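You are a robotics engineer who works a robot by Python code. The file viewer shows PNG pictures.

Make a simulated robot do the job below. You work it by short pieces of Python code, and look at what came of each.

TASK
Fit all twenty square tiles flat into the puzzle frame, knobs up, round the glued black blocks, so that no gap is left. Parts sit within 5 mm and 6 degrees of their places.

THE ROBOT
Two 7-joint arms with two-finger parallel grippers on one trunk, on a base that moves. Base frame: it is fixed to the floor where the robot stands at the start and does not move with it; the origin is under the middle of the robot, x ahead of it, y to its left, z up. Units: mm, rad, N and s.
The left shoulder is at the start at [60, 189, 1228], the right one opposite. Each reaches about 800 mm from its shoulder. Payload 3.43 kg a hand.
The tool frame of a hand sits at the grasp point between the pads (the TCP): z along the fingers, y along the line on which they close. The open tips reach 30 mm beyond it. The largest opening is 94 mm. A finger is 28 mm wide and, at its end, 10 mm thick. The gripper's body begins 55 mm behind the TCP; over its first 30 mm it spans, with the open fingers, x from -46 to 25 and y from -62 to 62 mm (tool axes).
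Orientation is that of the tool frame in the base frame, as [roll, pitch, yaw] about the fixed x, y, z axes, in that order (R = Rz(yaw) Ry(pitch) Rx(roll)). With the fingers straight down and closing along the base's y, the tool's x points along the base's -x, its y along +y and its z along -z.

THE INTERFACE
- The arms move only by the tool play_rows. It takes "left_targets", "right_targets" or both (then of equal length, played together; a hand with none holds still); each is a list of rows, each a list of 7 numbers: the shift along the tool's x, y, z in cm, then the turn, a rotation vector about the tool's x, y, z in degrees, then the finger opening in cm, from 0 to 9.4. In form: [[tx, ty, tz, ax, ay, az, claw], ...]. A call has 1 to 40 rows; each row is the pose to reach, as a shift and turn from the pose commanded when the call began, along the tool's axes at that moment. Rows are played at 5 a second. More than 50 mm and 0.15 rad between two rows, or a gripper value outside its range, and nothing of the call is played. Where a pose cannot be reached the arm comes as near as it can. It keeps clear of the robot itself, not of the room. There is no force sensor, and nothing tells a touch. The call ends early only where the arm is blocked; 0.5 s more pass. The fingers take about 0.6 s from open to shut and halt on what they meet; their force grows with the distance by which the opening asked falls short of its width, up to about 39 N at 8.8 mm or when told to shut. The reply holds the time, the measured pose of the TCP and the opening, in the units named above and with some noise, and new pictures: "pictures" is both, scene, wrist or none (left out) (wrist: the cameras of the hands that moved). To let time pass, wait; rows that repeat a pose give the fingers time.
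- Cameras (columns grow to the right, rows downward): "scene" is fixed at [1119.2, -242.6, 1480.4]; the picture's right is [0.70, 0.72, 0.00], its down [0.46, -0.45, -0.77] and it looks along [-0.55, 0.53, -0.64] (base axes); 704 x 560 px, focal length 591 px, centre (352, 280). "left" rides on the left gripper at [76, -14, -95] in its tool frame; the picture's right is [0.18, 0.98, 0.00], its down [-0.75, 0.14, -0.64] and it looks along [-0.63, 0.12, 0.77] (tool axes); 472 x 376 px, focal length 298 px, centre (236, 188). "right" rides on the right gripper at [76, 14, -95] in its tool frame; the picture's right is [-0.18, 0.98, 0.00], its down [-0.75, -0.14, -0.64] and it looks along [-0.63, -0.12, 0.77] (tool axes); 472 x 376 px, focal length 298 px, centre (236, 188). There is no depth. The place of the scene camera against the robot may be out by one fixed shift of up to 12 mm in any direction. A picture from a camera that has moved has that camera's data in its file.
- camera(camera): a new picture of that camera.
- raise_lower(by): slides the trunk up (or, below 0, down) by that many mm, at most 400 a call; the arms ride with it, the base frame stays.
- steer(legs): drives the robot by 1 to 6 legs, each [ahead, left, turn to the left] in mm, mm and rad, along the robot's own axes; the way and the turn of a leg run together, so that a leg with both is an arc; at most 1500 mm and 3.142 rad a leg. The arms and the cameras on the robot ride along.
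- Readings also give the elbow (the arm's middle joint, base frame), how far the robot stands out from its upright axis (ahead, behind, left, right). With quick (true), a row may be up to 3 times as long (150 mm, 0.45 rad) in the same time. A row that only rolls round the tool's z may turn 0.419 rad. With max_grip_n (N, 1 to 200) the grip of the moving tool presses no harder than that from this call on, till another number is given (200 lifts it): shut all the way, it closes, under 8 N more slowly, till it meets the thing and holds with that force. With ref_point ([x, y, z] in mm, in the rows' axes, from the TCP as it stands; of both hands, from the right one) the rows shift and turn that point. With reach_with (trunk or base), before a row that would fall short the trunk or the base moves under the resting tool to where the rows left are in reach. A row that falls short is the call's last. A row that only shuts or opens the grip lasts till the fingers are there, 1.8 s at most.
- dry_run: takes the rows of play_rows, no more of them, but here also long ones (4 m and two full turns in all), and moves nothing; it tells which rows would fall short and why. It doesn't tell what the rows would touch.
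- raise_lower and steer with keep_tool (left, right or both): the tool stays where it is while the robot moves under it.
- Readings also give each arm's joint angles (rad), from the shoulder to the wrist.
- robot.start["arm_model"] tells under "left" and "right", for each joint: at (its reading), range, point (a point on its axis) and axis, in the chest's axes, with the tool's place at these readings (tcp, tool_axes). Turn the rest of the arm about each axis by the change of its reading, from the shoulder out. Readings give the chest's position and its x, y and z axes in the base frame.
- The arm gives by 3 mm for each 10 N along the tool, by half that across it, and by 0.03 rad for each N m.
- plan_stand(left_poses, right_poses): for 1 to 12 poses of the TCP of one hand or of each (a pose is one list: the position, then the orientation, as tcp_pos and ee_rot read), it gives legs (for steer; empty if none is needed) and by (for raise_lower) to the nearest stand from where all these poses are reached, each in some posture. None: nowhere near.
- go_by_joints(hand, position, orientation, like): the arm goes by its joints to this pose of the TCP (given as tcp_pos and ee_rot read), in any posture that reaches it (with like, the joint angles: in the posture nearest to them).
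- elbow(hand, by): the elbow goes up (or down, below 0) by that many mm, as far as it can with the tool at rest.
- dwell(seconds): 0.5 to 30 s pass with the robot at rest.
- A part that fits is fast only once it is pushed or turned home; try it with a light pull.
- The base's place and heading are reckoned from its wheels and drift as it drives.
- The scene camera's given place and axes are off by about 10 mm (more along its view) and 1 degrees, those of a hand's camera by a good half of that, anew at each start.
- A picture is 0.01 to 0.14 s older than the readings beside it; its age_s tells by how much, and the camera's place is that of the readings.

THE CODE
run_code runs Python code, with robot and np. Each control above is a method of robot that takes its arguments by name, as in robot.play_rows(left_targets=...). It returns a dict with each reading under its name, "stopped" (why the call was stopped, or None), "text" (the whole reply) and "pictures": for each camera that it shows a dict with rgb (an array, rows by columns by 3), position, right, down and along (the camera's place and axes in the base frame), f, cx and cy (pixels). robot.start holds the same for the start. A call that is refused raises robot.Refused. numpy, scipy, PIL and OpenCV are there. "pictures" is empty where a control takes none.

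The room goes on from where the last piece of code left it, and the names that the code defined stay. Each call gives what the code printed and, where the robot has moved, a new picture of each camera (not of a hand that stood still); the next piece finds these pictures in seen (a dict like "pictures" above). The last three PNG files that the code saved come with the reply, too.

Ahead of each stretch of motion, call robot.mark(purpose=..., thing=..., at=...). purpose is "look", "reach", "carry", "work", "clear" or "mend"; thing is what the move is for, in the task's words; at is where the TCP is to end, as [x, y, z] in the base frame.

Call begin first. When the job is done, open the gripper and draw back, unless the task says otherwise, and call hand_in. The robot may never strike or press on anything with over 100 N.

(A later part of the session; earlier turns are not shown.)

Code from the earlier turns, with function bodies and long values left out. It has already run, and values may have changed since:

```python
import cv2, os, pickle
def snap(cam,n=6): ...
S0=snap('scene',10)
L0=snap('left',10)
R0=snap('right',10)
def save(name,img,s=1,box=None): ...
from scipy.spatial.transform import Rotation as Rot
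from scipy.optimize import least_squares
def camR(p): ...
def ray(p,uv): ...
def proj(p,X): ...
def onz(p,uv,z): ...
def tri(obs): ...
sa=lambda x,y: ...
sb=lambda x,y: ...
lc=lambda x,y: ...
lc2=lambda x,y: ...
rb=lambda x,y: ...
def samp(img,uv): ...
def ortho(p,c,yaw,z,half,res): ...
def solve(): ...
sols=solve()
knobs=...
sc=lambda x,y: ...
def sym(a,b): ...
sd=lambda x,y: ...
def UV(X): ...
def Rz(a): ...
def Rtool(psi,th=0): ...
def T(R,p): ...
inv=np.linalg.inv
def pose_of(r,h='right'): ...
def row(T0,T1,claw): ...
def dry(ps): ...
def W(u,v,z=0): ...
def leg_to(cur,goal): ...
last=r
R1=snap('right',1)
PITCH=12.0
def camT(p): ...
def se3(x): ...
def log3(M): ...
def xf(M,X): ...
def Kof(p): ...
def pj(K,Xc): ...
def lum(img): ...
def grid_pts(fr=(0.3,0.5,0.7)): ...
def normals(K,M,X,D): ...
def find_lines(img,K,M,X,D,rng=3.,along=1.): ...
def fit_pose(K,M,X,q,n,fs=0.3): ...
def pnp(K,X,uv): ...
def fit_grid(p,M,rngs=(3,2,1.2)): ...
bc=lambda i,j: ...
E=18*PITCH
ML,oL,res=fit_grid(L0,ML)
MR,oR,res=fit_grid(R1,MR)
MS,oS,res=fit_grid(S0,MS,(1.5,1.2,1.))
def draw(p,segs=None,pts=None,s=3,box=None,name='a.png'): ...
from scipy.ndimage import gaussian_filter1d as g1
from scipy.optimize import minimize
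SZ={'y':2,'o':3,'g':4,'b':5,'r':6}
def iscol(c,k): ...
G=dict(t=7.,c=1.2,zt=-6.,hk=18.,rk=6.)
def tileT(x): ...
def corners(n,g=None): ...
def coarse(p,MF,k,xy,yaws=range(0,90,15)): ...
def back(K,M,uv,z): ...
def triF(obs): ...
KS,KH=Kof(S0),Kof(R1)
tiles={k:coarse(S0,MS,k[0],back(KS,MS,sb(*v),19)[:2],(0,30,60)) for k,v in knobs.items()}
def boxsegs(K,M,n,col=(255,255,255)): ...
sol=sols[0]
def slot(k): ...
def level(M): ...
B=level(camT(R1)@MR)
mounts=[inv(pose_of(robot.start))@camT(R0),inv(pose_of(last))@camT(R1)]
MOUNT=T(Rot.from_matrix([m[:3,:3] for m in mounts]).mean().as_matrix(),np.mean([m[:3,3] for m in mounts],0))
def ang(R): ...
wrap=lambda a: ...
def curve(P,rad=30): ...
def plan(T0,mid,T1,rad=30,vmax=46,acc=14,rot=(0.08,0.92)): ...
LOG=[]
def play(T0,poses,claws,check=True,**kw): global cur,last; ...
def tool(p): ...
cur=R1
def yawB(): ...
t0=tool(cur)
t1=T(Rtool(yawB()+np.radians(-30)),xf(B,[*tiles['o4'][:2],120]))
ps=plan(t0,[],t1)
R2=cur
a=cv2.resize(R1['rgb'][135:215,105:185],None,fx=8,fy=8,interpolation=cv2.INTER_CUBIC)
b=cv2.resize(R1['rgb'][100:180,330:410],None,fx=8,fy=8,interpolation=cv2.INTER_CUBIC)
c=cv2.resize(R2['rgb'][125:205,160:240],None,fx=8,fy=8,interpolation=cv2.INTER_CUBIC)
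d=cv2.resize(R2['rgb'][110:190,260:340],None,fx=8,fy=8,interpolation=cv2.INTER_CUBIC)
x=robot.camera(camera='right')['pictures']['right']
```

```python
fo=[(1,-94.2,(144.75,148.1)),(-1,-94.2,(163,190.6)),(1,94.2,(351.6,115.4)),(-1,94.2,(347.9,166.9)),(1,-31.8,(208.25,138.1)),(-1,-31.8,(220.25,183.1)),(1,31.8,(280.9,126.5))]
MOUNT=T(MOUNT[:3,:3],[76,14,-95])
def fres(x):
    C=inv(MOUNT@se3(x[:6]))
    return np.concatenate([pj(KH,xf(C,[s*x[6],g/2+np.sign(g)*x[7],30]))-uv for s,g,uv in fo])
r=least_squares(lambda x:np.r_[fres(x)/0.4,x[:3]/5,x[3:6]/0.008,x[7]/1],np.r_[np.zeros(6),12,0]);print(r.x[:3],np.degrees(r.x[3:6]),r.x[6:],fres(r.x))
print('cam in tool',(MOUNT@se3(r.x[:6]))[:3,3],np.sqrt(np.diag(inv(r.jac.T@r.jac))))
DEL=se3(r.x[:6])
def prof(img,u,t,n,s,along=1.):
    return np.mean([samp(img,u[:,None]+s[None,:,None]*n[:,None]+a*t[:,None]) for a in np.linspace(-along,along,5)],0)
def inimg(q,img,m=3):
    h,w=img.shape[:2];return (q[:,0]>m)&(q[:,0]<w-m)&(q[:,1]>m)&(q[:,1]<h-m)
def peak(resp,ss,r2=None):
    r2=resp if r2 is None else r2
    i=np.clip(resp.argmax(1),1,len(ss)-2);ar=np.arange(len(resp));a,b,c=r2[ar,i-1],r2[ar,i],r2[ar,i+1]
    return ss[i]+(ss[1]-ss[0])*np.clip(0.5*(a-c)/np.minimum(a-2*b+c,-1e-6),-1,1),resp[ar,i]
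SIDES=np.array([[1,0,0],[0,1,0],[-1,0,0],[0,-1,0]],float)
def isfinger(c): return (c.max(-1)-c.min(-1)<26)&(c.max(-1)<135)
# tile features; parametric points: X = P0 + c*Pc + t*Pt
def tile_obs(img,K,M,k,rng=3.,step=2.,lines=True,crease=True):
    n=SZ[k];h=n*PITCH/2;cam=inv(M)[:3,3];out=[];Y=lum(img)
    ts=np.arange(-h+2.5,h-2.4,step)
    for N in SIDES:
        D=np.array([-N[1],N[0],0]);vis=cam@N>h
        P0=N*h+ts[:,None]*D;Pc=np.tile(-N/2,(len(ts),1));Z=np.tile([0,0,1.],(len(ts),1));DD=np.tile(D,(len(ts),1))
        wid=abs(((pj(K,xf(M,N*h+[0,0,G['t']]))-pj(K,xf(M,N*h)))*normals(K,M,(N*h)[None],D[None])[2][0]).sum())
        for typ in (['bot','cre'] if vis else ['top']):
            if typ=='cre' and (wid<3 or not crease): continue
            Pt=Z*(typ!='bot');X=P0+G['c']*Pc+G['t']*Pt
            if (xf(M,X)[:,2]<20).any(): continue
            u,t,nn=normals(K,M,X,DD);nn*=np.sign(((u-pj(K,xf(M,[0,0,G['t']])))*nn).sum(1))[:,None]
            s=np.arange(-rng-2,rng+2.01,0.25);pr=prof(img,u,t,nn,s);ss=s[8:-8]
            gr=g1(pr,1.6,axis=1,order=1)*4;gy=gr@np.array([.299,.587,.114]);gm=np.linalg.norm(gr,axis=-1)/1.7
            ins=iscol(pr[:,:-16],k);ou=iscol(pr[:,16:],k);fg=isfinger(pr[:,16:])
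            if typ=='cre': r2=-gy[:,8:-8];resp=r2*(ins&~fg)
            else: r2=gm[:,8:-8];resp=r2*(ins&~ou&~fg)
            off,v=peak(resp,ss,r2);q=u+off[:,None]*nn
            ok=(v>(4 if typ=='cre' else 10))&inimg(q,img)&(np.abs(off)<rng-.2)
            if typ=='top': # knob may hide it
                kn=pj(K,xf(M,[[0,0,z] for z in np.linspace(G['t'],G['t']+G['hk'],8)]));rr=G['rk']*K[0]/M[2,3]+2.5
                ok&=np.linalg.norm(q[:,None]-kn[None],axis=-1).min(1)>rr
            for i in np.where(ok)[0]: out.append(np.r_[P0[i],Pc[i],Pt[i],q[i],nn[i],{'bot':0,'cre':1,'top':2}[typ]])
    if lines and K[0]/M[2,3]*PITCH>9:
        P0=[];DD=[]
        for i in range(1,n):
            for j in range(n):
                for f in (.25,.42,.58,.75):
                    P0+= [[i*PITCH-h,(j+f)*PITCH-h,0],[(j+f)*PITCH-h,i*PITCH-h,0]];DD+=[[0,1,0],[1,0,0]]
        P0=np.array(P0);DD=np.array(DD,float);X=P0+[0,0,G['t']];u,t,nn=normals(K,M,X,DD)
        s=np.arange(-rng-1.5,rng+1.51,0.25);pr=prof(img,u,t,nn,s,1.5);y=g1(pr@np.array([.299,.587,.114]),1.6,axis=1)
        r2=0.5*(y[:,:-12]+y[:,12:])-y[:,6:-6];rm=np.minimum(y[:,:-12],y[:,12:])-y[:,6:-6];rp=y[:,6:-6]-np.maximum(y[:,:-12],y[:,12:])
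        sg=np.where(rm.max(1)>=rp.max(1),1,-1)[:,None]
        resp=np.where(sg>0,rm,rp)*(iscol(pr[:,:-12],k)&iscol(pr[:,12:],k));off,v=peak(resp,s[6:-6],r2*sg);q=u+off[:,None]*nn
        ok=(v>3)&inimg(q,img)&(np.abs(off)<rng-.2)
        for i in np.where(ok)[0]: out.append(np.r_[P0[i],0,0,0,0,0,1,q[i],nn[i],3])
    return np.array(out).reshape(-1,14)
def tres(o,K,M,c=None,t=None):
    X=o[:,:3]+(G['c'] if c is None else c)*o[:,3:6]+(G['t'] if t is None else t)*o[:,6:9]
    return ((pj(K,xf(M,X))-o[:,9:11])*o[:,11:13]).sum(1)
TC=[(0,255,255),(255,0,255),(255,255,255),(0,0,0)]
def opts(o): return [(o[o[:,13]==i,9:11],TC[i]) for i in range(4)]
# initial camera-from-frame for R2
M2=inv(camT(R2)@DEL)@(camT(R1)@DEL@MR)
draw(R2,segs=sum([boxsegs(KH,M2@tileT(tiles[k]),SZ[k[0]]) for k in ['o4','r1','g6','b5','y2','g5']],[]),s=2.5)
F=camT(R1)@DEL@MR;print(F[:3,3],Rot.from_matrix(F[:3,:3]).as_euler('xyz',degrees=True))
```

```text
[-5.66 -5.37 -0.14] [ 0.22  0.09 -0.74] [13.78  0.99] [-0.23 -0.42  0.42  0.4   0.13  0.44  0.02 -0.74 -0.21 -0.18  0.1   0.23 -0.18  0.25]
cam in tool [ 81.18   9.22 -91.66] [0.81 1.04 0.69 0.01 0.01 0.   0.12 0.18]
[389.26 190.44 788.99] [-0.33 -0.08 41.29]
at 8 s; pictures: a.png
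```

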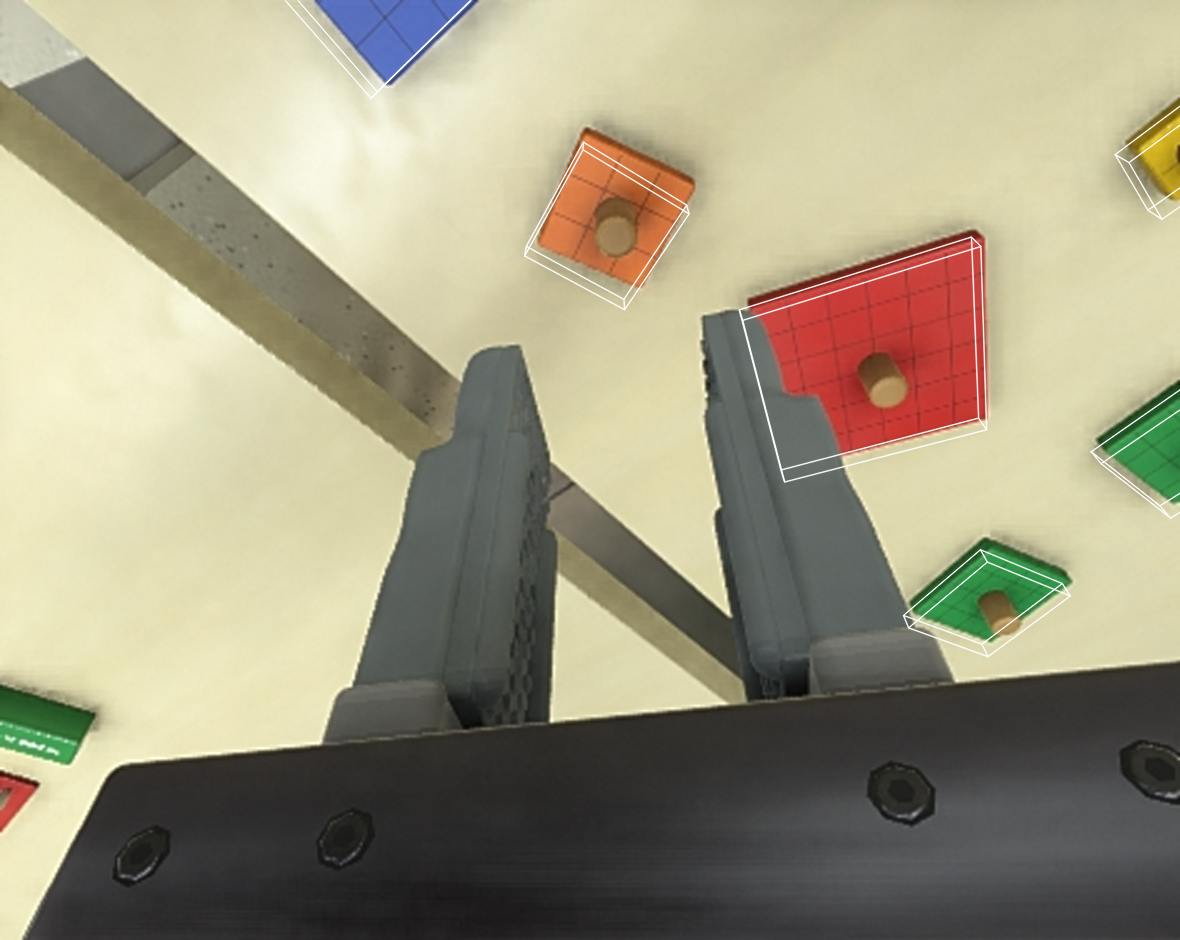

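```python
def fit_tile(p,M,k,x,rngs=(3,2,1.5),co=True,**kw):
    K=Kof(p)
    if co: x=coarse(p,M,k,x[:2],[np.degrees(x[2])])
    for rg in rngs:
        o=tile_obs(p['rgb'],K,M@tileT(x),k,rg,**kw)
        if len(o)<12: return x,o,9
        r=least_squares(lambda y:np.r_[tres(o,K,M@tileT(y)),(y-x)*[.01,.01,.3]],x,loss='soft_l1',f_scale=.3);x=r.x
    return x,o,r.fun.std()
views=[dict(p=S0,M=MS,g=oS,names=list(tiles)),dict(p=L0,M=ML,g=oL,names=['o1','o2','b2','b3','g1','y1']),dict(p=R1,M=MR,g=oR,names=['g3','o1','o2','y1']),dict(p=R2,M=M2,g=None,names=['o4','r1','g6'])]
def collect(co):
    for v in views:
        v['o']={}
        for k in v['names']:
            x,o,s=fit_tile(v['p'],v['M'],k[0],tiles[k],co=co,rngs=(2.5,1.5) if co else (1.5,))
            if len(o)>=12:v['o'][k]=o
def bundle():
    names=list(tiles);nv=len(views)
    def un(x):
        return [se3(x[6*i:6*i+6])@v['M'] for i,v in enumerate(views)],{k:x[6*nv+3*j:6*nv+3*j+3] for j,k in enumerate(names)},x[-3:]
    def f(x):
        Ms,tl,(zt,t,c)=un(x);R=[]
        for v,M in zip(views,Ms):
            K=Kof(v['p'])
            if v['g'] is not None: X,q,n=v['g'];R.append(((pj(K,xf(M,X))-q)*n).sum(1))
            for k,o in v['o'].items(): R.append(tres(o,K,M@T(Rz(tl[k][2]),[*tl[k][:2],zt]),c,t))
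        R.append((x-x0)*1e-4)
        return np.concatenate(R)
    x0=np.r_[np.zeros(6*nv),np.concatenate([tiles[k] for k in names]),G['zt'],G['t'],G['c']]
    r=least_squares(f,x0,loss='soft_l1',f_scale=.3,x_scale='jac',max_nfev=25)
    Ms,tl,g=un(r.x)
    for v,M in zip(views,Ms):v['M']=M
    tiles.update({k:v.copy() for k,v in tl.items()});G['zt'],G['t'],G['c']=g;print('rms',r.fun.std(),g)
G['hk']=16
collect(True);bundle()
views[3]['names']+=['b5','g5','y2'];views[2]['names']+=['g2']
collect(False);bundle();collect(False);bundle()
MS,ML,MR,M2=[v['M'] for v in views]
d1=np.linalg.norm(inv(MR)[:3,3]-inv(M2)[:3,3]);d2=np.linalg.norm((camT(R1)@DEL)[:3,3]-(camT(R2)@DEL)[:3,3]);print('pitch',12*d2/d1,d1,d2)
for p,M in [(R1,MR),(R2,M2)]:
    F=camT(p)@DEL@M;print(F[:3,3],Rot.from_matrix(F[:3,:3]).as_euler('xyz',degrees=True),xf(F,[*tiles['o4'][:2],G['zt']]))
draw(R2,pts=sum([opts(o) for o in views[3]['o'].values()],[]),s=6,box=(200,40,410,200))
for k,o in views[3]['o'].items():
    e=tres(o,KH,M2@tileT(tiles[k]));print(k,[(int((o[:,13]==i).sum()),round(e[o[:,13]==i].mean(),2)) for i in range(4) if (o[:,13]==i).any()])
print(triF([(KS,MS,sb(404,680)),(KH,M2,(200+277/6,40+325/6))]),triF([(KS,MS,sb(594,638)),(KH,M2,(200+932/6,40+700/6))]),tiles['o4'],tiles['r1'])
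```

```text
rms 0.15163944088454115 [-7.59  6.51  1.07]
rms 0.15639087175650684 [-7.62  6.64  1.13]
rms 0.15733830671612553 [-7.62  6.64  1.14]
pitch 11.987518387794188 384.1085336403154 383.70900916016194
[389.29 190.47 788.93] [-0.31 -0.07 41.3 ] [701.23 -15.8  783.4 ]
[388.7  193.63 787.15] [-0.29  0.35 41.26] [700.46 -12.89 780.75]
o4 [(22, np.float64(-0.17)), (21, np.float64(-0.06)), (10, np.float64(-0.16))]
r1 [(36, np.float64(-0.18)), (34, np.float64(-0.31)), (59, np.float64(0.29)), (179, np.float64(-0.14))]
g6 [(44, np.float64(-0.11)), (43, np.float64(-0.15)), (35, np.float64(0.12)), (47, np.float64(-0.45))]
b5 [(24, np.float64(0.05)), (11, np.float64(-0.17))]
g5 [(14, np.float64(-0.17)), (12, np.float64(-0.23)), (22, np.float64(0.03)), (22, np.float64(-0.42))]
y2 [(15, np.float64(-0.03)), (4, np.float64(-0.09)), (1, np.float64(-0.96))]
(array([  97.82, -360.2 ,   14.98]), [array([-0.4,  0.2]), array([0.7, 0.3])]) (array([ 194.62, -326.7 ,   14.45]), [array([-0.1,  0.2]), array([0.4, 0.1])]) [  98.2  -360.81    0.43] [ 195.22 -326.75   -0.37]
at 8 s; pictures: a.png
```

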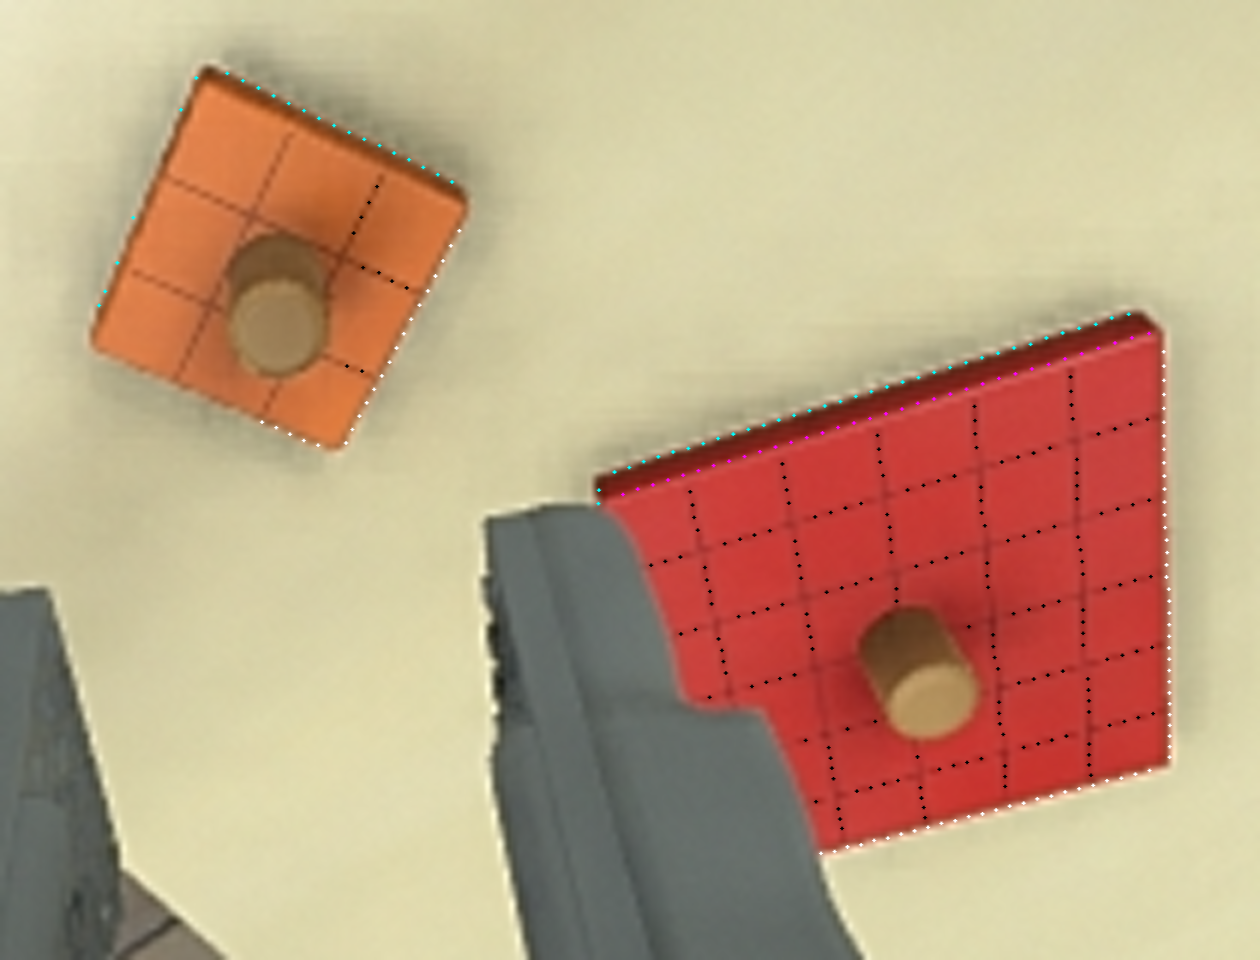

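```python
def iscol(c,k):
    c=np.asarray(c,np.float32);sh_=c.shape[:-1]
    hsv=cv2.cvtColor(np.clip(c,0,255).reshape(-1,1,3)/255.,cv2.COLOR_RGB2HSV).reshape(*sh_,3)
    H,S,V=hsv[...,0],hsv[...,1],hsv[...,2]
    if k=='g': return (H>105)&(H<165)&(S>.38)&(V>.1)
    if k=='b': return (H>210)&(H<250)&(S>.38)&(V>.1)
    if k=='r': return ((H>340)|(H<8))&(S>.45)&(V>.15)
    if k=='o': return (H>8)&(H<28)&(S>.55)&(V>.2)
    if k=='y': return (H>42)&(H<60)&(S>.58)&(V>.2)
    if k=='w': return (S<.14)&(V>.5)
    if k=='wood': return (H>25)&(H<45)&(S>.28)&(S<.7)&(V>.2)
CAL=[(R1,MR,0,1.),(R2,M2,0,1.)]   # picture, camera-from-frame, stand, weight
Bs=[level(camT(R2)@DEL@M2)]
def calib(verbose=True):
    global DEL,B
    def f(x):
        D=se3(x[:6]);R=[fres(x[:8])/0.4,x[:3]/6,x[3:6]/0.01,[x[7]/1]]
        for p,M,s,w in CAL:
            b=x[8+4*s:12+4*s];Bm=T(Rz(b[3]),b[:3]);tl=MOUNT@D
            e=log3(inv(Bm@inv(M)@inv(tl))@tool(p));R.append(w*e/np.array([.8,.8,.8,.002,.002,.002]))
        return np.concatenate(R)
    x0=np.r_[log3(DEL),13.8,1,np.concatenate([np.r_[b[:3,3],np.arctan2(b[1,0],b[0,0])] for b in Bs])]
    r=least_squares(f,x0,x_scale='jac');DEL=se3(r.x[:6])
    for s in range(len(Bs)): b=r.x[8+4*s:12+4*s];Bs[s]=T(Rz(b[3]),b[:3])
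    B=Bs[-1]
    if verbose:
        print('DEL',r.x[:3],np.degrees(r.x[3:6]),'cam',(MOUNT@DEL)[:3,3],'B',B[:3,3],np.degrees(yawB()),'finger',np.abs(fres(r.x[:8])).max())
        for p,M,s,w in CAL[-6:]:
            e=log3(inv(Bs[s]@inv(M)@inv(MOUNT@DEL))@tool(p));print('  ',e[:3],np.degrees(e[3:]))
calib()
def toolF(M): return inv(M)@inv(MOUNT@DEL)
def Mread(p): return inv(camT(p)@DEL)@B
G['hk']=15.5
tiles['o4'],o,s=fit_tile(R2,M2,'o',tiles['o4'],co=False);print(tiles['o4'],len(o),s)
t0=toolF(M2);print(t0[:3,3],np.degrees(ang(t0[:3,:3])))
GRIPZ=G['zt']+7+3.5+30
t1=T(Rtool(np.radians(-28)),[*tiles['o4'][:2],GRIPZ])
def playF(t0,ps,claws,**kw):
    A=tool(cur)@inv(t0);return play(A@t0,[A@p for p in ps],claws,**kw)
ps=plan(t0,[t1[:3,3]+[0,0,30]],t1,acc=11)
playF(t0,ps,32)
save('a.png',cur['rgb'],5,(130,60,370,260))
```

```text
DEL [-6.81 -5.59  0.18] [ 0.14  0.52 -0.69] cam [ 81.36   8.08 -91.27] B [388.22 192.24 788.21] 41.55039928472928 finger 0.7677375404964266
   [ 0.5  -0.35 -0.07] [-0.06  0.01  0.01]
   [0.17 0.59 0.07] [0.08 0.01 0.05]
[  98.23 -360.87    0.44] 97 0.13426687138618473
[  96.4  -360.99  122.6 ] [-30.72   0.04]
t 9.7 rows 6 gap 31.8 err [-0.59  0.86  1.38] [-0.34  0.22 -0.04]
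at 10 s; pictures: scene, right, a.png
```

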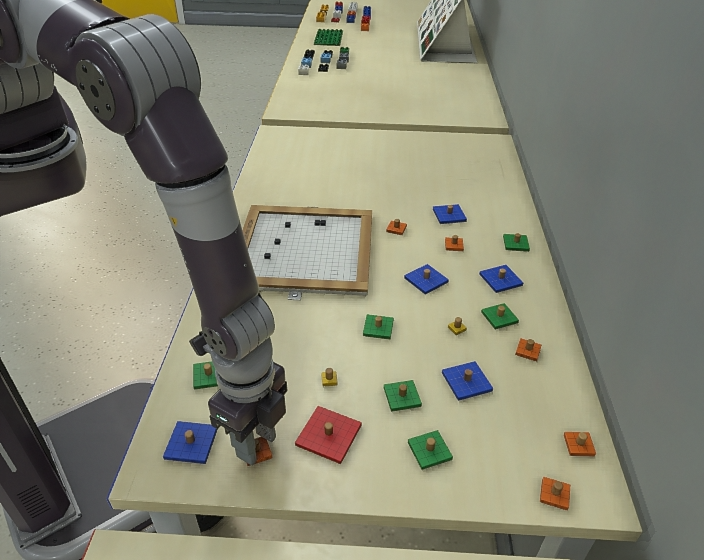

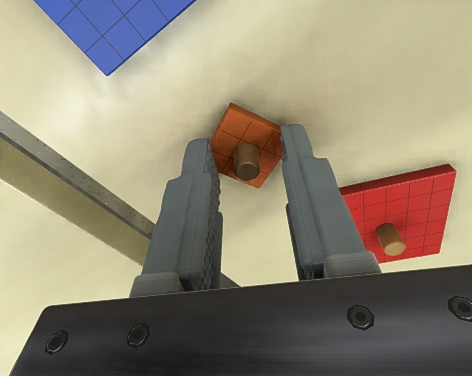

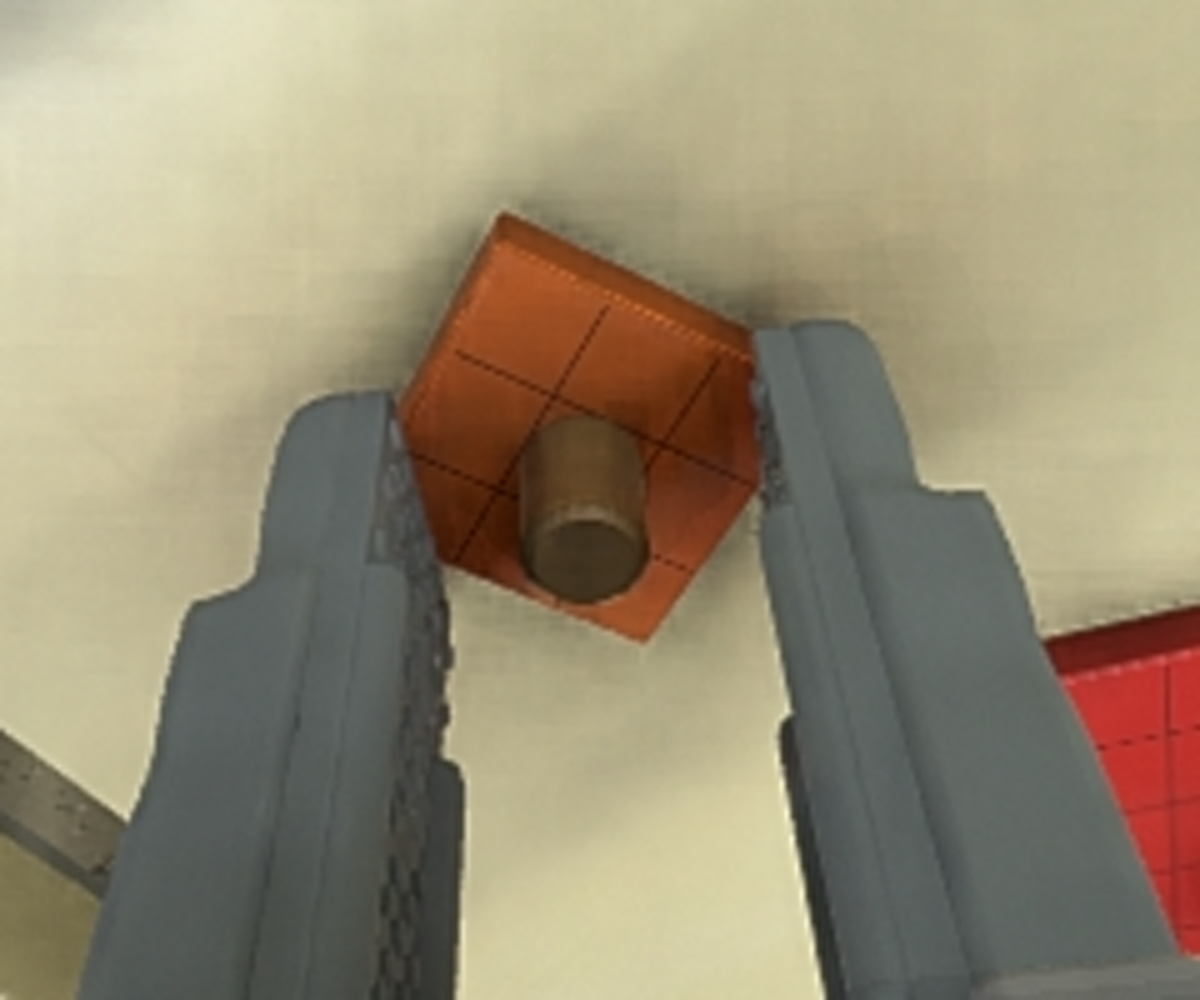

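```python
def rest_view(p,names,M=None,rngs=(6,3,1.5),prior=(.05,60)):
    M0=Mread(p);M=M0 if M is None else M;K=Kof(p)
    for rg in rngs:
        O={k:tile_obs(p['rgb'],K,M@tileT(tiles[k]),k[0],rg,lines=rg<4,crease=rg<4) for k in names}
        O={k:o for k,o in O.items() if len(o)>8}
        def f(x):
            Mx=se3(x)@M;e=log3(Mx@inv(M0))
            return np.concatenate([tres(o,K,Mx@tileT(tiles[k])) for k,o in O.items()]+[e[:3]*prior[0],e[3:]*prior[1]])
        r=least_squares(f,np.zeros(6),loss='soft_l1',f_scale=.3,x_scale=[1,1,1,.005,.005,.005]);M=se3(r.x)@M
    return M,O,r.fun.std()
R3=cur
M3,O,s=rest_view(R3,['o4','r1','b5']);print(s)
views.append(dict(p=R3,M=M3,g=None,names=['o4','r1','b5']))
collect(False);bundle()
MS,ML,MR,M2,M3=[v['M'] for v in views]
CAL=[(R1,MR,0,1.),(R2,M2,0,1.),(R3,M3,0,1.)];calib()
t0=toolF(M3);print(t0[:3,3],np.degrees(ang(t0[:3,:3])),tiles['o4'])
for k,o in views[4]['o'].items():
    e=tres(o,KH,M3@tileT(tiles[k]));print(k,[(int((o[:,13]==i).sum()),round(float(e[o[:,13]==i].mean()),2)) for i in range(4) if (o[:,13]==i).any()])
draw(R3,pts=sum([opts(o) for o in views[4]['o'].values()],[]),s=3.2,box=(30,0,472,280))
```

```text
0.4980455736388888
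rms 0.18908184856190285 [-7.68  6.86  1.23]
DEL [-7.   -4.98  0.32] [ 0.38  0.59 -0.66] cam [ 80.85   7.8  -91.56] B [388.   192.35 787.88] 41.58451361009495 finger 0.8735612541963178
   [ 0.37 -0.7  -0.34] [-0.18  0.23  0.03]
   [ 0.06  0.31 -0.27] [-0.01  0.21  0.06]
   [0.45 0.29 0.62] [ 0.26 -0.43 -0.07]
[  99.37 -360.68   32.37] [-28.11  -0.66] [  98.2  -360.87    0.44]
o4 [(24, -0.12), (12, -0.42), (18, 0.35), (33, -0.51)]
r1 [(29, -0.27), (29, -0.44), (50, 0.64), (137, -0.22)]
b5 [(38, 0.09), (30, -0.27)]
at 10 s; pictures: a.png
```

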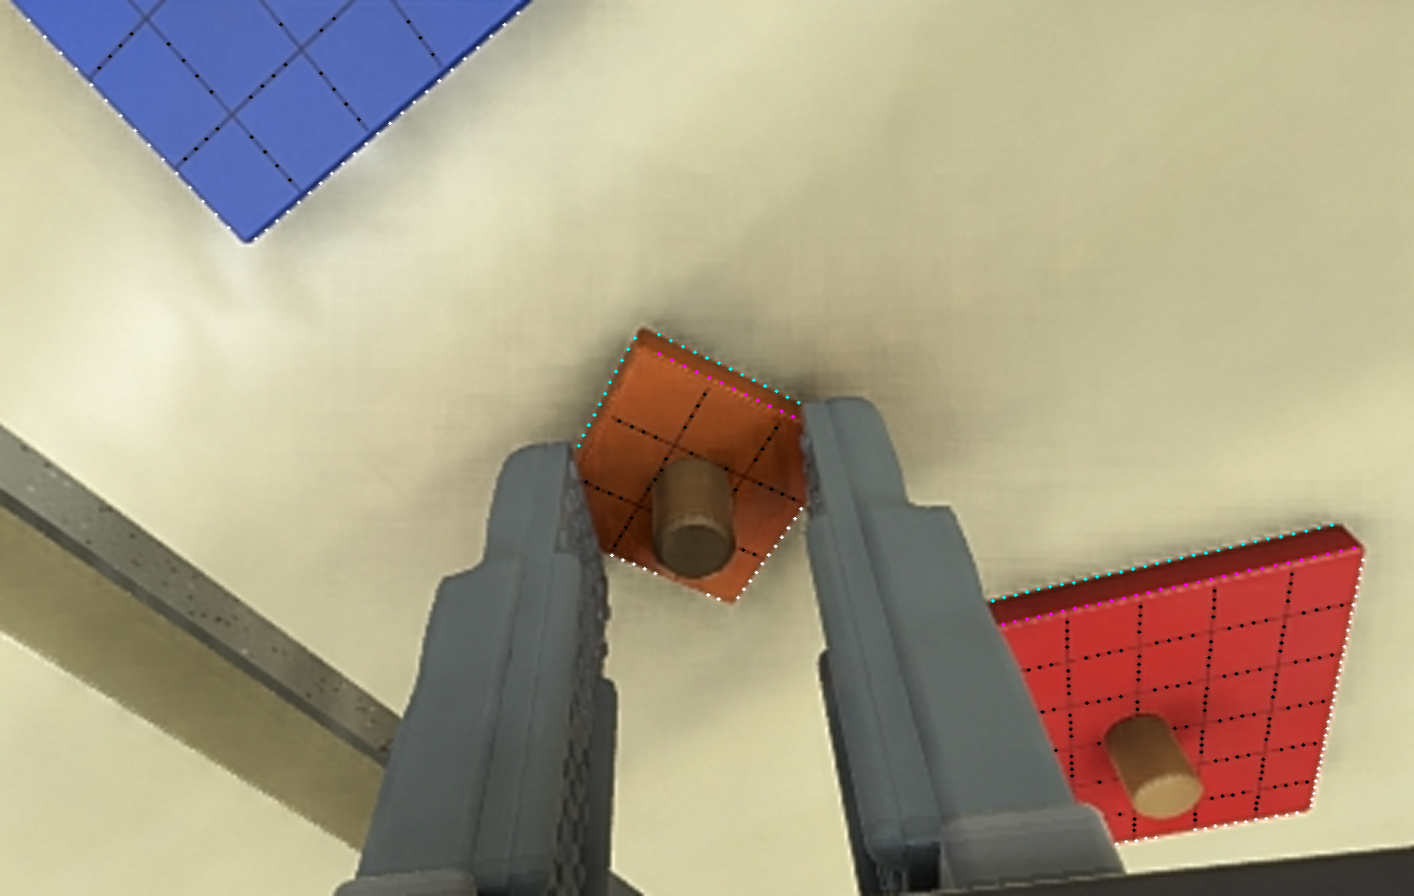

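```python
GP=np.array([1.0,7.0,0.7,0.,0.,0.,0.])  # c,t,rho,crease dz,line shrink,bottom rho extra,pixel bias
def tile_obs(img,K,M,k,rng=3.,step=2.,lines=True,crease=True,sil=True):
    n=SZ[k];h=n*PITCH/2;cam=inv(M)[:3,3];out=[];zz=np.array([0,0,1.])
    ts=np.arange(-h+2.5,h-2.4,step);m_=len(ts)
    for N in SIDES:
        D=np.array([-N[1],N[0],0]);vis=cam@N>h
        P0=N*h+ts[:,None]*D;DD=np.tile(D,(m_,1))
        if (xf(M,P0)[:,2]<25).any(): continue
        wid=abs(((pj(K,xf(M,N*h+[0,0,G['t']]))-pj(K,xf(M,N*h)))*normals(K,M,(N*h)[None],D[None])[2][0]).sum())
        for typ in (['bot','cre'] if vis else ['top']):
            if typ=='cre' and (wid<4 or not crease): continue
            if typ!='cre' and not sil: continue
            Pg=np.zeros((6,3));Pg[0]=-N/2
            m=np.cross(D,N*h+zz*(0 if typ=='bot' else G['t'])-cam);m/=np.linalg.norm(m);m*=np.sign(m@N)
            if typ=='bot': Pg[2]=-N+zz+m;Pg[5]=Pg[2]
            elif typ=='top': Pg[1]=zz;Pg[2]=-N-zz+m
            else: Pg[1]=zz;Pg[2]=(N+zz)*(-0.29);Pg[3]=zz
            X=P0+GP[:6]@Pg
            u,t,nn=normals(K,M,X,DD);nn*=np.sign(((u-pj(K,xf(M,[0,0,G['t']])))*nn).sum(1))[:,None]
            s=np.arange(-rng-2,rng+2.01,0.25);pr=prof(img,u,t,nn,s);ss=s[8:-8]
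            gr=g1(pr,1.6,axis=1,order=1)*4;gy=gr@np.array([.299,.587,.114]);gm=np.linalg.norm(gr,axis=-1)/1.7
            ins=iscol(pr[:,:-16],k);ou=iscol(pr[:,16:],k);fg=isfinger(pr[:,16:])
            if typ=='cre': r2=-gy[:,8:-8];resp=r2*(ins&~fg)
            else: r2=gm[:,8:-8];resp=r2*(ins&~ou&~fg)
            off,v=peak(resp,ss,r2);q=u+off[:,None]*nn
            ok=(v>(4 if typ=='cre' else 10))&inimg(q,img)&(np.abs(off)<rng-.2)
            if typ=='top':
                kn=pj(K,xf(M,[[0,0,z] for z in np.linspace(G['t'],G['t']+G['hk'],8)]));rr=G['rk']*K[0]/M[2,3]+2.5
                ok&=np.linalg.norm(q[:,None]-kn[None],axis=-1).min(1)>rr
            for i in np.where(ok)[0]: out.append(np.r_[P0[i],np.zeros(6),q[i],nn[i],{'bot':0,'cre':1,'top':2}[typ],Pg.ravel()])
    if lines and K[0]/M[2,3]*PITCH>9:
        P0=[];DD=[]
        for i in range(1,n):
            for j in range(n):
                for f in (.25,.42,.58,.75):
                    P0+= [[i*PITCH-h,(j+f)*PITCH-h,0],[(j+f)*PITCH-h,i*PITCH-h,0]];DD+=[[0,1,0],[1,0,0]]
        P0=np.array(P0);DD=np.array(DD,float);X=P0*(1-GP[4]/(2*h))+[0,0,G['t']];u,t,nn=normals(K,M,X,DD)
        s=np.arange(-rng-1.5,rng+1.51,0.25);pr=prof(img,u,t,nn,s,1.5);y=g1(pr@np.array([.299,.587,.114]),1.6,axis=1)
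        r2=0.5*(y[:,:-12]+y[:,12:])-y[:,6:-6];rm=np.minimum(y[:,:-12],y[:,12:])-y[:,6:-6];rp=y[:,6:-6]-np.maximum(y[:,:-12],y[:,12:])
        sg=np.where(rm.max(1)>=0.7*rp.max(1),1,-1)[:,None]
        resp=np.where(sg>0,rm,rp)*(iscol(pr[:,:-12],k)&iscol(pr[:,12:],k));off,v=peak(resp,s[6:-6],r2*sg);q=u+off[:,None]*nn
        ok=(v>3)&inimg(q,img)&(np.abs(off)<rng-.2)&(xf(M,X)[:,2]>25)
        for i in np.where(ok)[0]:
            Pg=np.zeros((6,3));Pg[1]=zz;Pg[4]=-P0[i]/(2*h);out.append(np.r_[P0[i],np.zeros(6),q[i],nn[i],3,Pg.ravel()])
    return np.array(out).reshape(-1,32)
def tres(o,K,M,g=None):
    g=GP if g is None else g
    X=o[:,:3]+np.einsum('j,njk->nk',g[:6],o[:,14:].reshape(-1,6,3))
    return ((pj(K,xf(M,X))-o[:,9:11])*o[:,11:13]).sum(1)+g[6]*((o[:,13]==0)|(o[:,13]==2))
def bundle():
    global GP
    names=list(tiles);nv=len(views)
    def un(x):
        return [se3(x[6*i:6*i+6])@v['M'] for i,v in enumerate(views)],{k:x[6*nv+3*j:6*nv+3*j+3] for j,k in enumerate(names)},x[-8:]
    def f(x):
        Ms,tl,g=un(x);R=[]
        for v,M in zip(views,Ms):
            K=Kof(v['p'])
            if v['g'] is not None: X,q,n=v['g'];R.append(((pj(K,xf(M,X))-q)*n).sum(1))
            for k,o in v['o'].items(): R.append(tres(o,K,M@T(Rz(tl[k][2]),[*tl[k][:2],g[0]]),g[1:]))
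        R.append((x-x0)*1e-4)
        return np.concatenate(R)
    x0=np.r_[np.zeros(6*nv),np.concatenate([tiles[k] for k in names]),G['zt'],GP]
    r=least_squares(f,x0,loss='soft_l1',f_scale=.3,x_scale='jac',max_nfev=25)
    Ms,tl,g=un(r.x)
    for v,M in zip(views,Ms):v['M']=M
    tiles.update({k:v.copy() for k,v in tl.items()});G['zt']=g[0];GP=g[1:].copy();G['c'],G['t']=GP[:2];print('rms',r.fun.std(),g)
def stats(o,K,M):
    e=tres(o,K,M);return [(i,int((o[:,13]==i).sum()),round(float(e[o[:,13]==i].mean()),2),round(float(e[o[:,13]==i].std()),2)) for i in range(4) if (o[:,13]==i).any()]
for it in range(2): collect(False);bundle()
MS,ML,MR,M2,M3=[v['M'] for v in views]
CAL=[(R1,MR,0,1.),(R2,M2,0,1.),(R3,M3,0,1.)];calib()
t0=toolF(M3);print(t0[:3,3],np.degrees(ang(t0[:3,:3])),tiles['o4'])
for k,o in views[4]['o'].items(): print(k,stats(o,KH,M3@tileT(tiles[k])))
```

```text
rms 0.1314645371308051 [-8.38  0.53  8.3   1.78 -0.81 -0.23 -0.35 -0.1 ]
rms 0.131787809296258 [-8.37  0.54  8.27  1.77 -0.83 -0.25 -0.37 -0.1 ]
DEL [-6.68 -5.52  0.15] [ 0.17  0.47 -0.7 ] cam [ 81.3    8.21 -91.34] B [388.21 192.24 787.57] 41.56544723573394 finger 0.7606708388068171
   [ 0.46 -0.33 -0.78] [-0.02  0.05  0.05]
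   [0.04 0.28 0.01] [0.04 0.05 0.05]
   [0.1  0.26 0.77] [ 0.   -0.08 -0.05]
[  99.11 -360.22   32.83] [-28.07  -0.31] [  98.25 -360.77    0.44]
o4 [(0, 24, 0.1, 0.12), (1, 12, -0.48, 0.14), (2, 18, 0.02, 0.12), (3, 35, -0.01, 0.22)]
r1 [(0, 29, -0.07, 0.16), (1, 29, 0.1, 0.09), (2, 50, 0.06, 0.14), (3, 137, -0.01, 0.13)]
b5 [(2, 38, 0.08, 0.12), (3, 30, -0.1, 0.14)]
at 10 s; pictures: none, as the robot has not moved
```

```python
import inspect
_round_obs=tile_obs
def tile_obs(img,K,M,k,*a,**kw):
    o=_round_obs(img,K,M,k,*a,**kw)
    if not CHAM or not len(o): return o
    cam=inv(M)[:3,3];zz=np.array([0,0,1.])
    for r_ in o:
        if r_[13] in (0,2):
            Pg=r_[14:].reshape(6,3);N=-2*Pg[0];sgn=1 if r_[13]==2 else -1
            m=Pg[2]+N+sgn*zz
            Pg[2]=-N if abs(m[2])>abs(m@N) else -sgn*zz
            if r_[13]==0: Pg[5]=Pg[2]
    return o
CHAM=True
keep=(GP.copy(),dict(G),{k:v.copy() for k,v in tiles.items()},[v['M'].copy() for v in views])
for it in range(2): collect(False);bundle()
for k,o in views[4]['o'].items(): print(k,stats(o,KH,views[4]['M']@tileT(tiles[k])))
MS,ML,MR,M2,M3=[v['M'] for v in views]
CAL=[(R1,MR,0,1.),(R2,M2,0,1.),(R3,M3,0,1.)];calib()
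def orthoF(p,M,c,z,half,res):
    n=int(2*half/res); g=(np.arange(n)+0.5)*res-half
    U,V=np.meshgrid(g,-g);X=np.stack([c[0]+U,c[1]+V,np.full_like(U,z)],-1)
    return samp(p['rgb'].astype(np.float32),pj(Kof(p),xf(M,X)))
# rim inner edges: where seen from above (top edge) and wall foot
def edge_pos(p,M,axis,side,z):
    ts=np.arange(10,206,2.);s=np.arange(-6,6,0.05);base=0 if side<0 else E
    X=np.zeros((len(ts),len(s),3));X[...,axis]=base+side*s[None];X[...,1-axis]=ts[:,None];X[...,2]=z
    u=pj(Kof(p),xf(M,X));c=samp(p['rgb'].astype(np.float32),u)
    ok=iscol(c[:,0],'w')&iscol(c[:,-1],'wood')&inimg(u[:,0],p['rgb'])&inimg(u[:,-1],p['rgb'])
    if ok.sum()<5: return None
    b=g1(c[ok][...,2],6,axis=1,order=1);pos=s[b.argmin(1)]
    cam=inv(M)[:3,3];return round(float(np.median(pos)),2),int(ok.sum()),round(float((base-cam[axis])*side/(cam[2]-z)),3)
for nm,p,M in [('L',L0,ML),('R',R1,MR),('S',S0,MS)]:
    for ax in (0,1):
        for sd_ in (-1,1): print(nm,ax,sd_,edge_pos(p,M,ax,sd_,0))
```

```text
rms 0.13153020781505584 [-8.16  0.75  8.09  1.11 -0.93 -0.22 -0.51 -0.08]
rms 0.1318542941323254 [-8.16  0.74  8.1   1.1  -0.93 -0.23 -0.51 -0.09]
o4 [(0, 24, 0.13, 0.12), (1, 12, -0.41, 0.13), (2, 17, 0.02, 0.1), (3, 34, -0.02, 0.2)]
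r1 [(0, 29, -0.11, 0.17), (1, 29, 0.09, 0.09), (2, 50, 0.05, 0.15), (3, 137, -0.02, 0.12)]
b5 [(2, 38, 0.05, 0.07), (3, 30, -0.06, 0.09)]
DEL [-6.69 -5.51  0.15] [ 0.17  0.47 -0.7 ] cam [ 81.3    8.2  -91.35] B [388.22 192.25 787.53] 41.570562613830205 finger 0.756356627461173
   [ 0.47 -0.31 -0.81] [-0.02  0.05  0.05]
   [0.03 0.27 0.05] [0.04 0.04 0.05]
   [0.08 0.27 0.76] [ 0.   -0.07 -0.05]
L 0 -1 (0.35, 26, 0.146)
L 0 1 (0.8, 98, 0.46)
L 1 -1 (0.7, 59, 0.707)
L 1 1 (-0.55, 55, -0.101)
R 0 -1 (-1.9, 97, -0.344)
R 0 1 (0.85, 67, 0.976)
R 1 -1 (0.2, 65, 0.053)
R 1 1 (0.9, 98, 0.58)
S 0 -1 (0.55, 98, 0.354)
S 0 1 (0.35, 98, -0.045)
S 1 -1 None
S 1 1 (0.6, 87, 1.494)
at 10 s; pictures: none, as the robot has not moved
```

```python
t0=toolF(M3)
playF(t0,[t0],0,max_grip_n=20)
R4=cur
M4,O,s=rest_view(R4,['r1','b5'],M=M3,rngs=(3,1.5));print(s,toolF(M4)[:3,3],np.degrees(ang(toolF(M4)[:3,:3])))
x,o,s=fit_tile(R4,M4,'o',tiles['o4'],co=False,rngs=(4,2,1.5));print(x,np.degrees(x[2]),len(o),s,stats(o,KH,M4@tileT(x)))
H=inv(toolF(M4))@tileT(x);print(H)
draw(R4,pts=opts(o),s=5,box=(130,60,370,260))
```

```text
t 11.1 rows 1 gap 11.1 err [ 1.06 -2.96 -0.84] [ 0.09 -0.08 -0.06]
0.15610554710098645 [  98.69 -360.47   33.31] [-28.01  -0.07]
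[  98.18 -360.08    0.46] 26.15970270966503 55 0.24061569998286625 [(0, 25, 0.17, 0.09), (1, 14, -0.35, 0.1), (2, 4, -0.01, 0.11), (3, 12, 0.03, 0.21)]
[[-0.59  0.81  0.    0.58]
 [ 0.81  0.59  0.01 -0.14]
 [ 0.    0.   -1.   41.47]
 [ 0.    0.    0.    1.  ]]
at 11 s; pictures: scene, right, a.png
```

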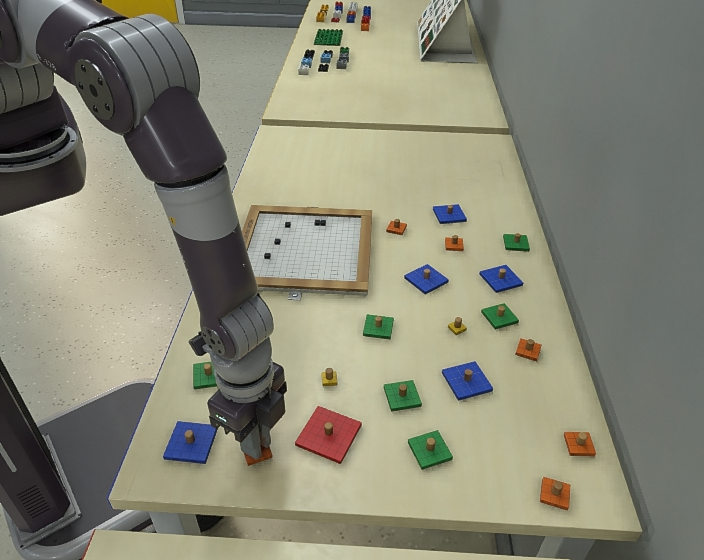

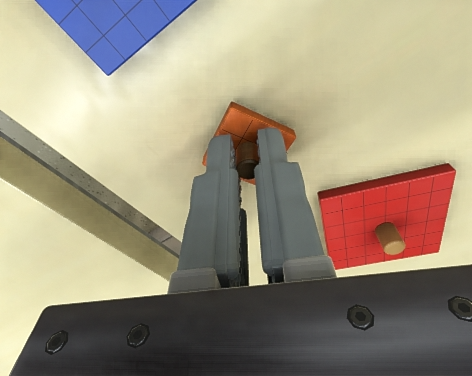

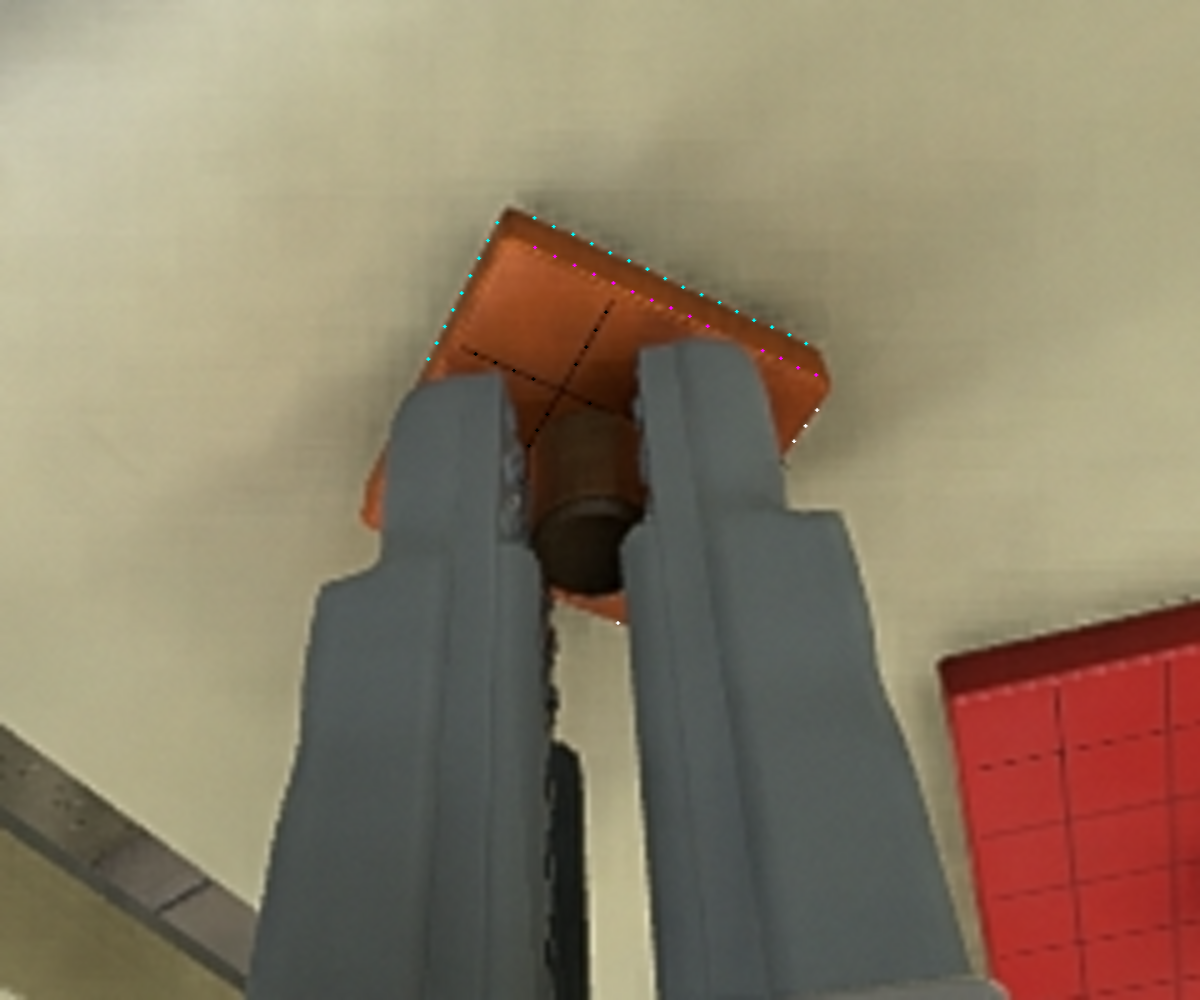

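```python
SHF=lambda: xf(inv(B),np.array(last['chest position'])+np.array(last['chest axes']).T@[58.7,-189.9,0])
def radial(xy): d=np.array(xy[:2])-SHF()[:2];return np.arctan2(d[1],d[0]),np.linalg.norm(d)
def target(H,xy,z,psi_want,dyaw=0.):
    c=[T(Rz(k*np.pi/2+dyaw),[*xy,z])@inv(H) for k in range(4)]
    return min(c,key=lambda t:abs(wrap(ang(t[:3,:3])[0]-psi_want)))
def carry_path(t0,t1,zt,acc=14):
    a=t0[:3,3].copy();b=t1[:3,3].copy();a[2]=b[2]=zt
    return plan(t0,[a,b],t1,rad=[(zt-t0[2,3]-8,45),(45,zt-t1[2,3]-4)],acc=acc)
H[2,3]=41.2
t0=toolF(M4);print(SHF(),radial(slot(0)))
t1=target(H,slot(0)+[1,1],14,radial(slot(0))[0]);print(np.degrees(ang(t1[:3,:3])))
robot.mark(purpose='carry',thing='orange tile',at=[float(x) for x in xf(B,t1[:3,3]-[0,0,14])])
ps=carry_path(t0,t1,100)
print(np.array([p[:3,3] for p in ps]))
playF(t0,ps,0)
R5=cur
M5,o5,res=fit_grid(R5,Mread(R5),(5,3,1.5));print(len(res),res.std(),log3(inv(t1)@toolF(M5)))
draw(R5,pts=[(o5[1],(255,0,0))],s=3,box=(0,0,472,300))
```

```text
[-217.   -147.01  439.85] (np.float64(0.6121839435202804), np.float64(287.1513843056042))
[35.83 -0.07]
[[  98.67 -360.37   44.8 ]
 [  98.07 -357.5    67.53]
 [  94.12 -338.56   94.85]
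 [  86.59 -302.41  100.  ]
 [  78.89 -265.44  100.  ]
 [  71.19 -228.48  100.  ]
 [  63.49 -191.51  100.  ]
 [  55.79 -154.55  100.  ]
 [  48.09 -117.58  100.  ]
 [  40.39  -80.62  100.  ]
 [  32.68  -43.65  100.  ]
 [  25.02   -6.87   97.8 ]
 [  20.4    15.31   79.92]
 [  19.6    19.17   62.09]
 [  19.57   19.28   55.2 ]]
t 14.7 rows 15 gap 11.1 err [-3.09  1.19 -1.02] [-0.01  0.17  0.23]
550 0.10013422295639804 [-1.    1.71  0.6  -0.    0.01  0.  ]
at 15 s; pictures: scene, right, a.png
```

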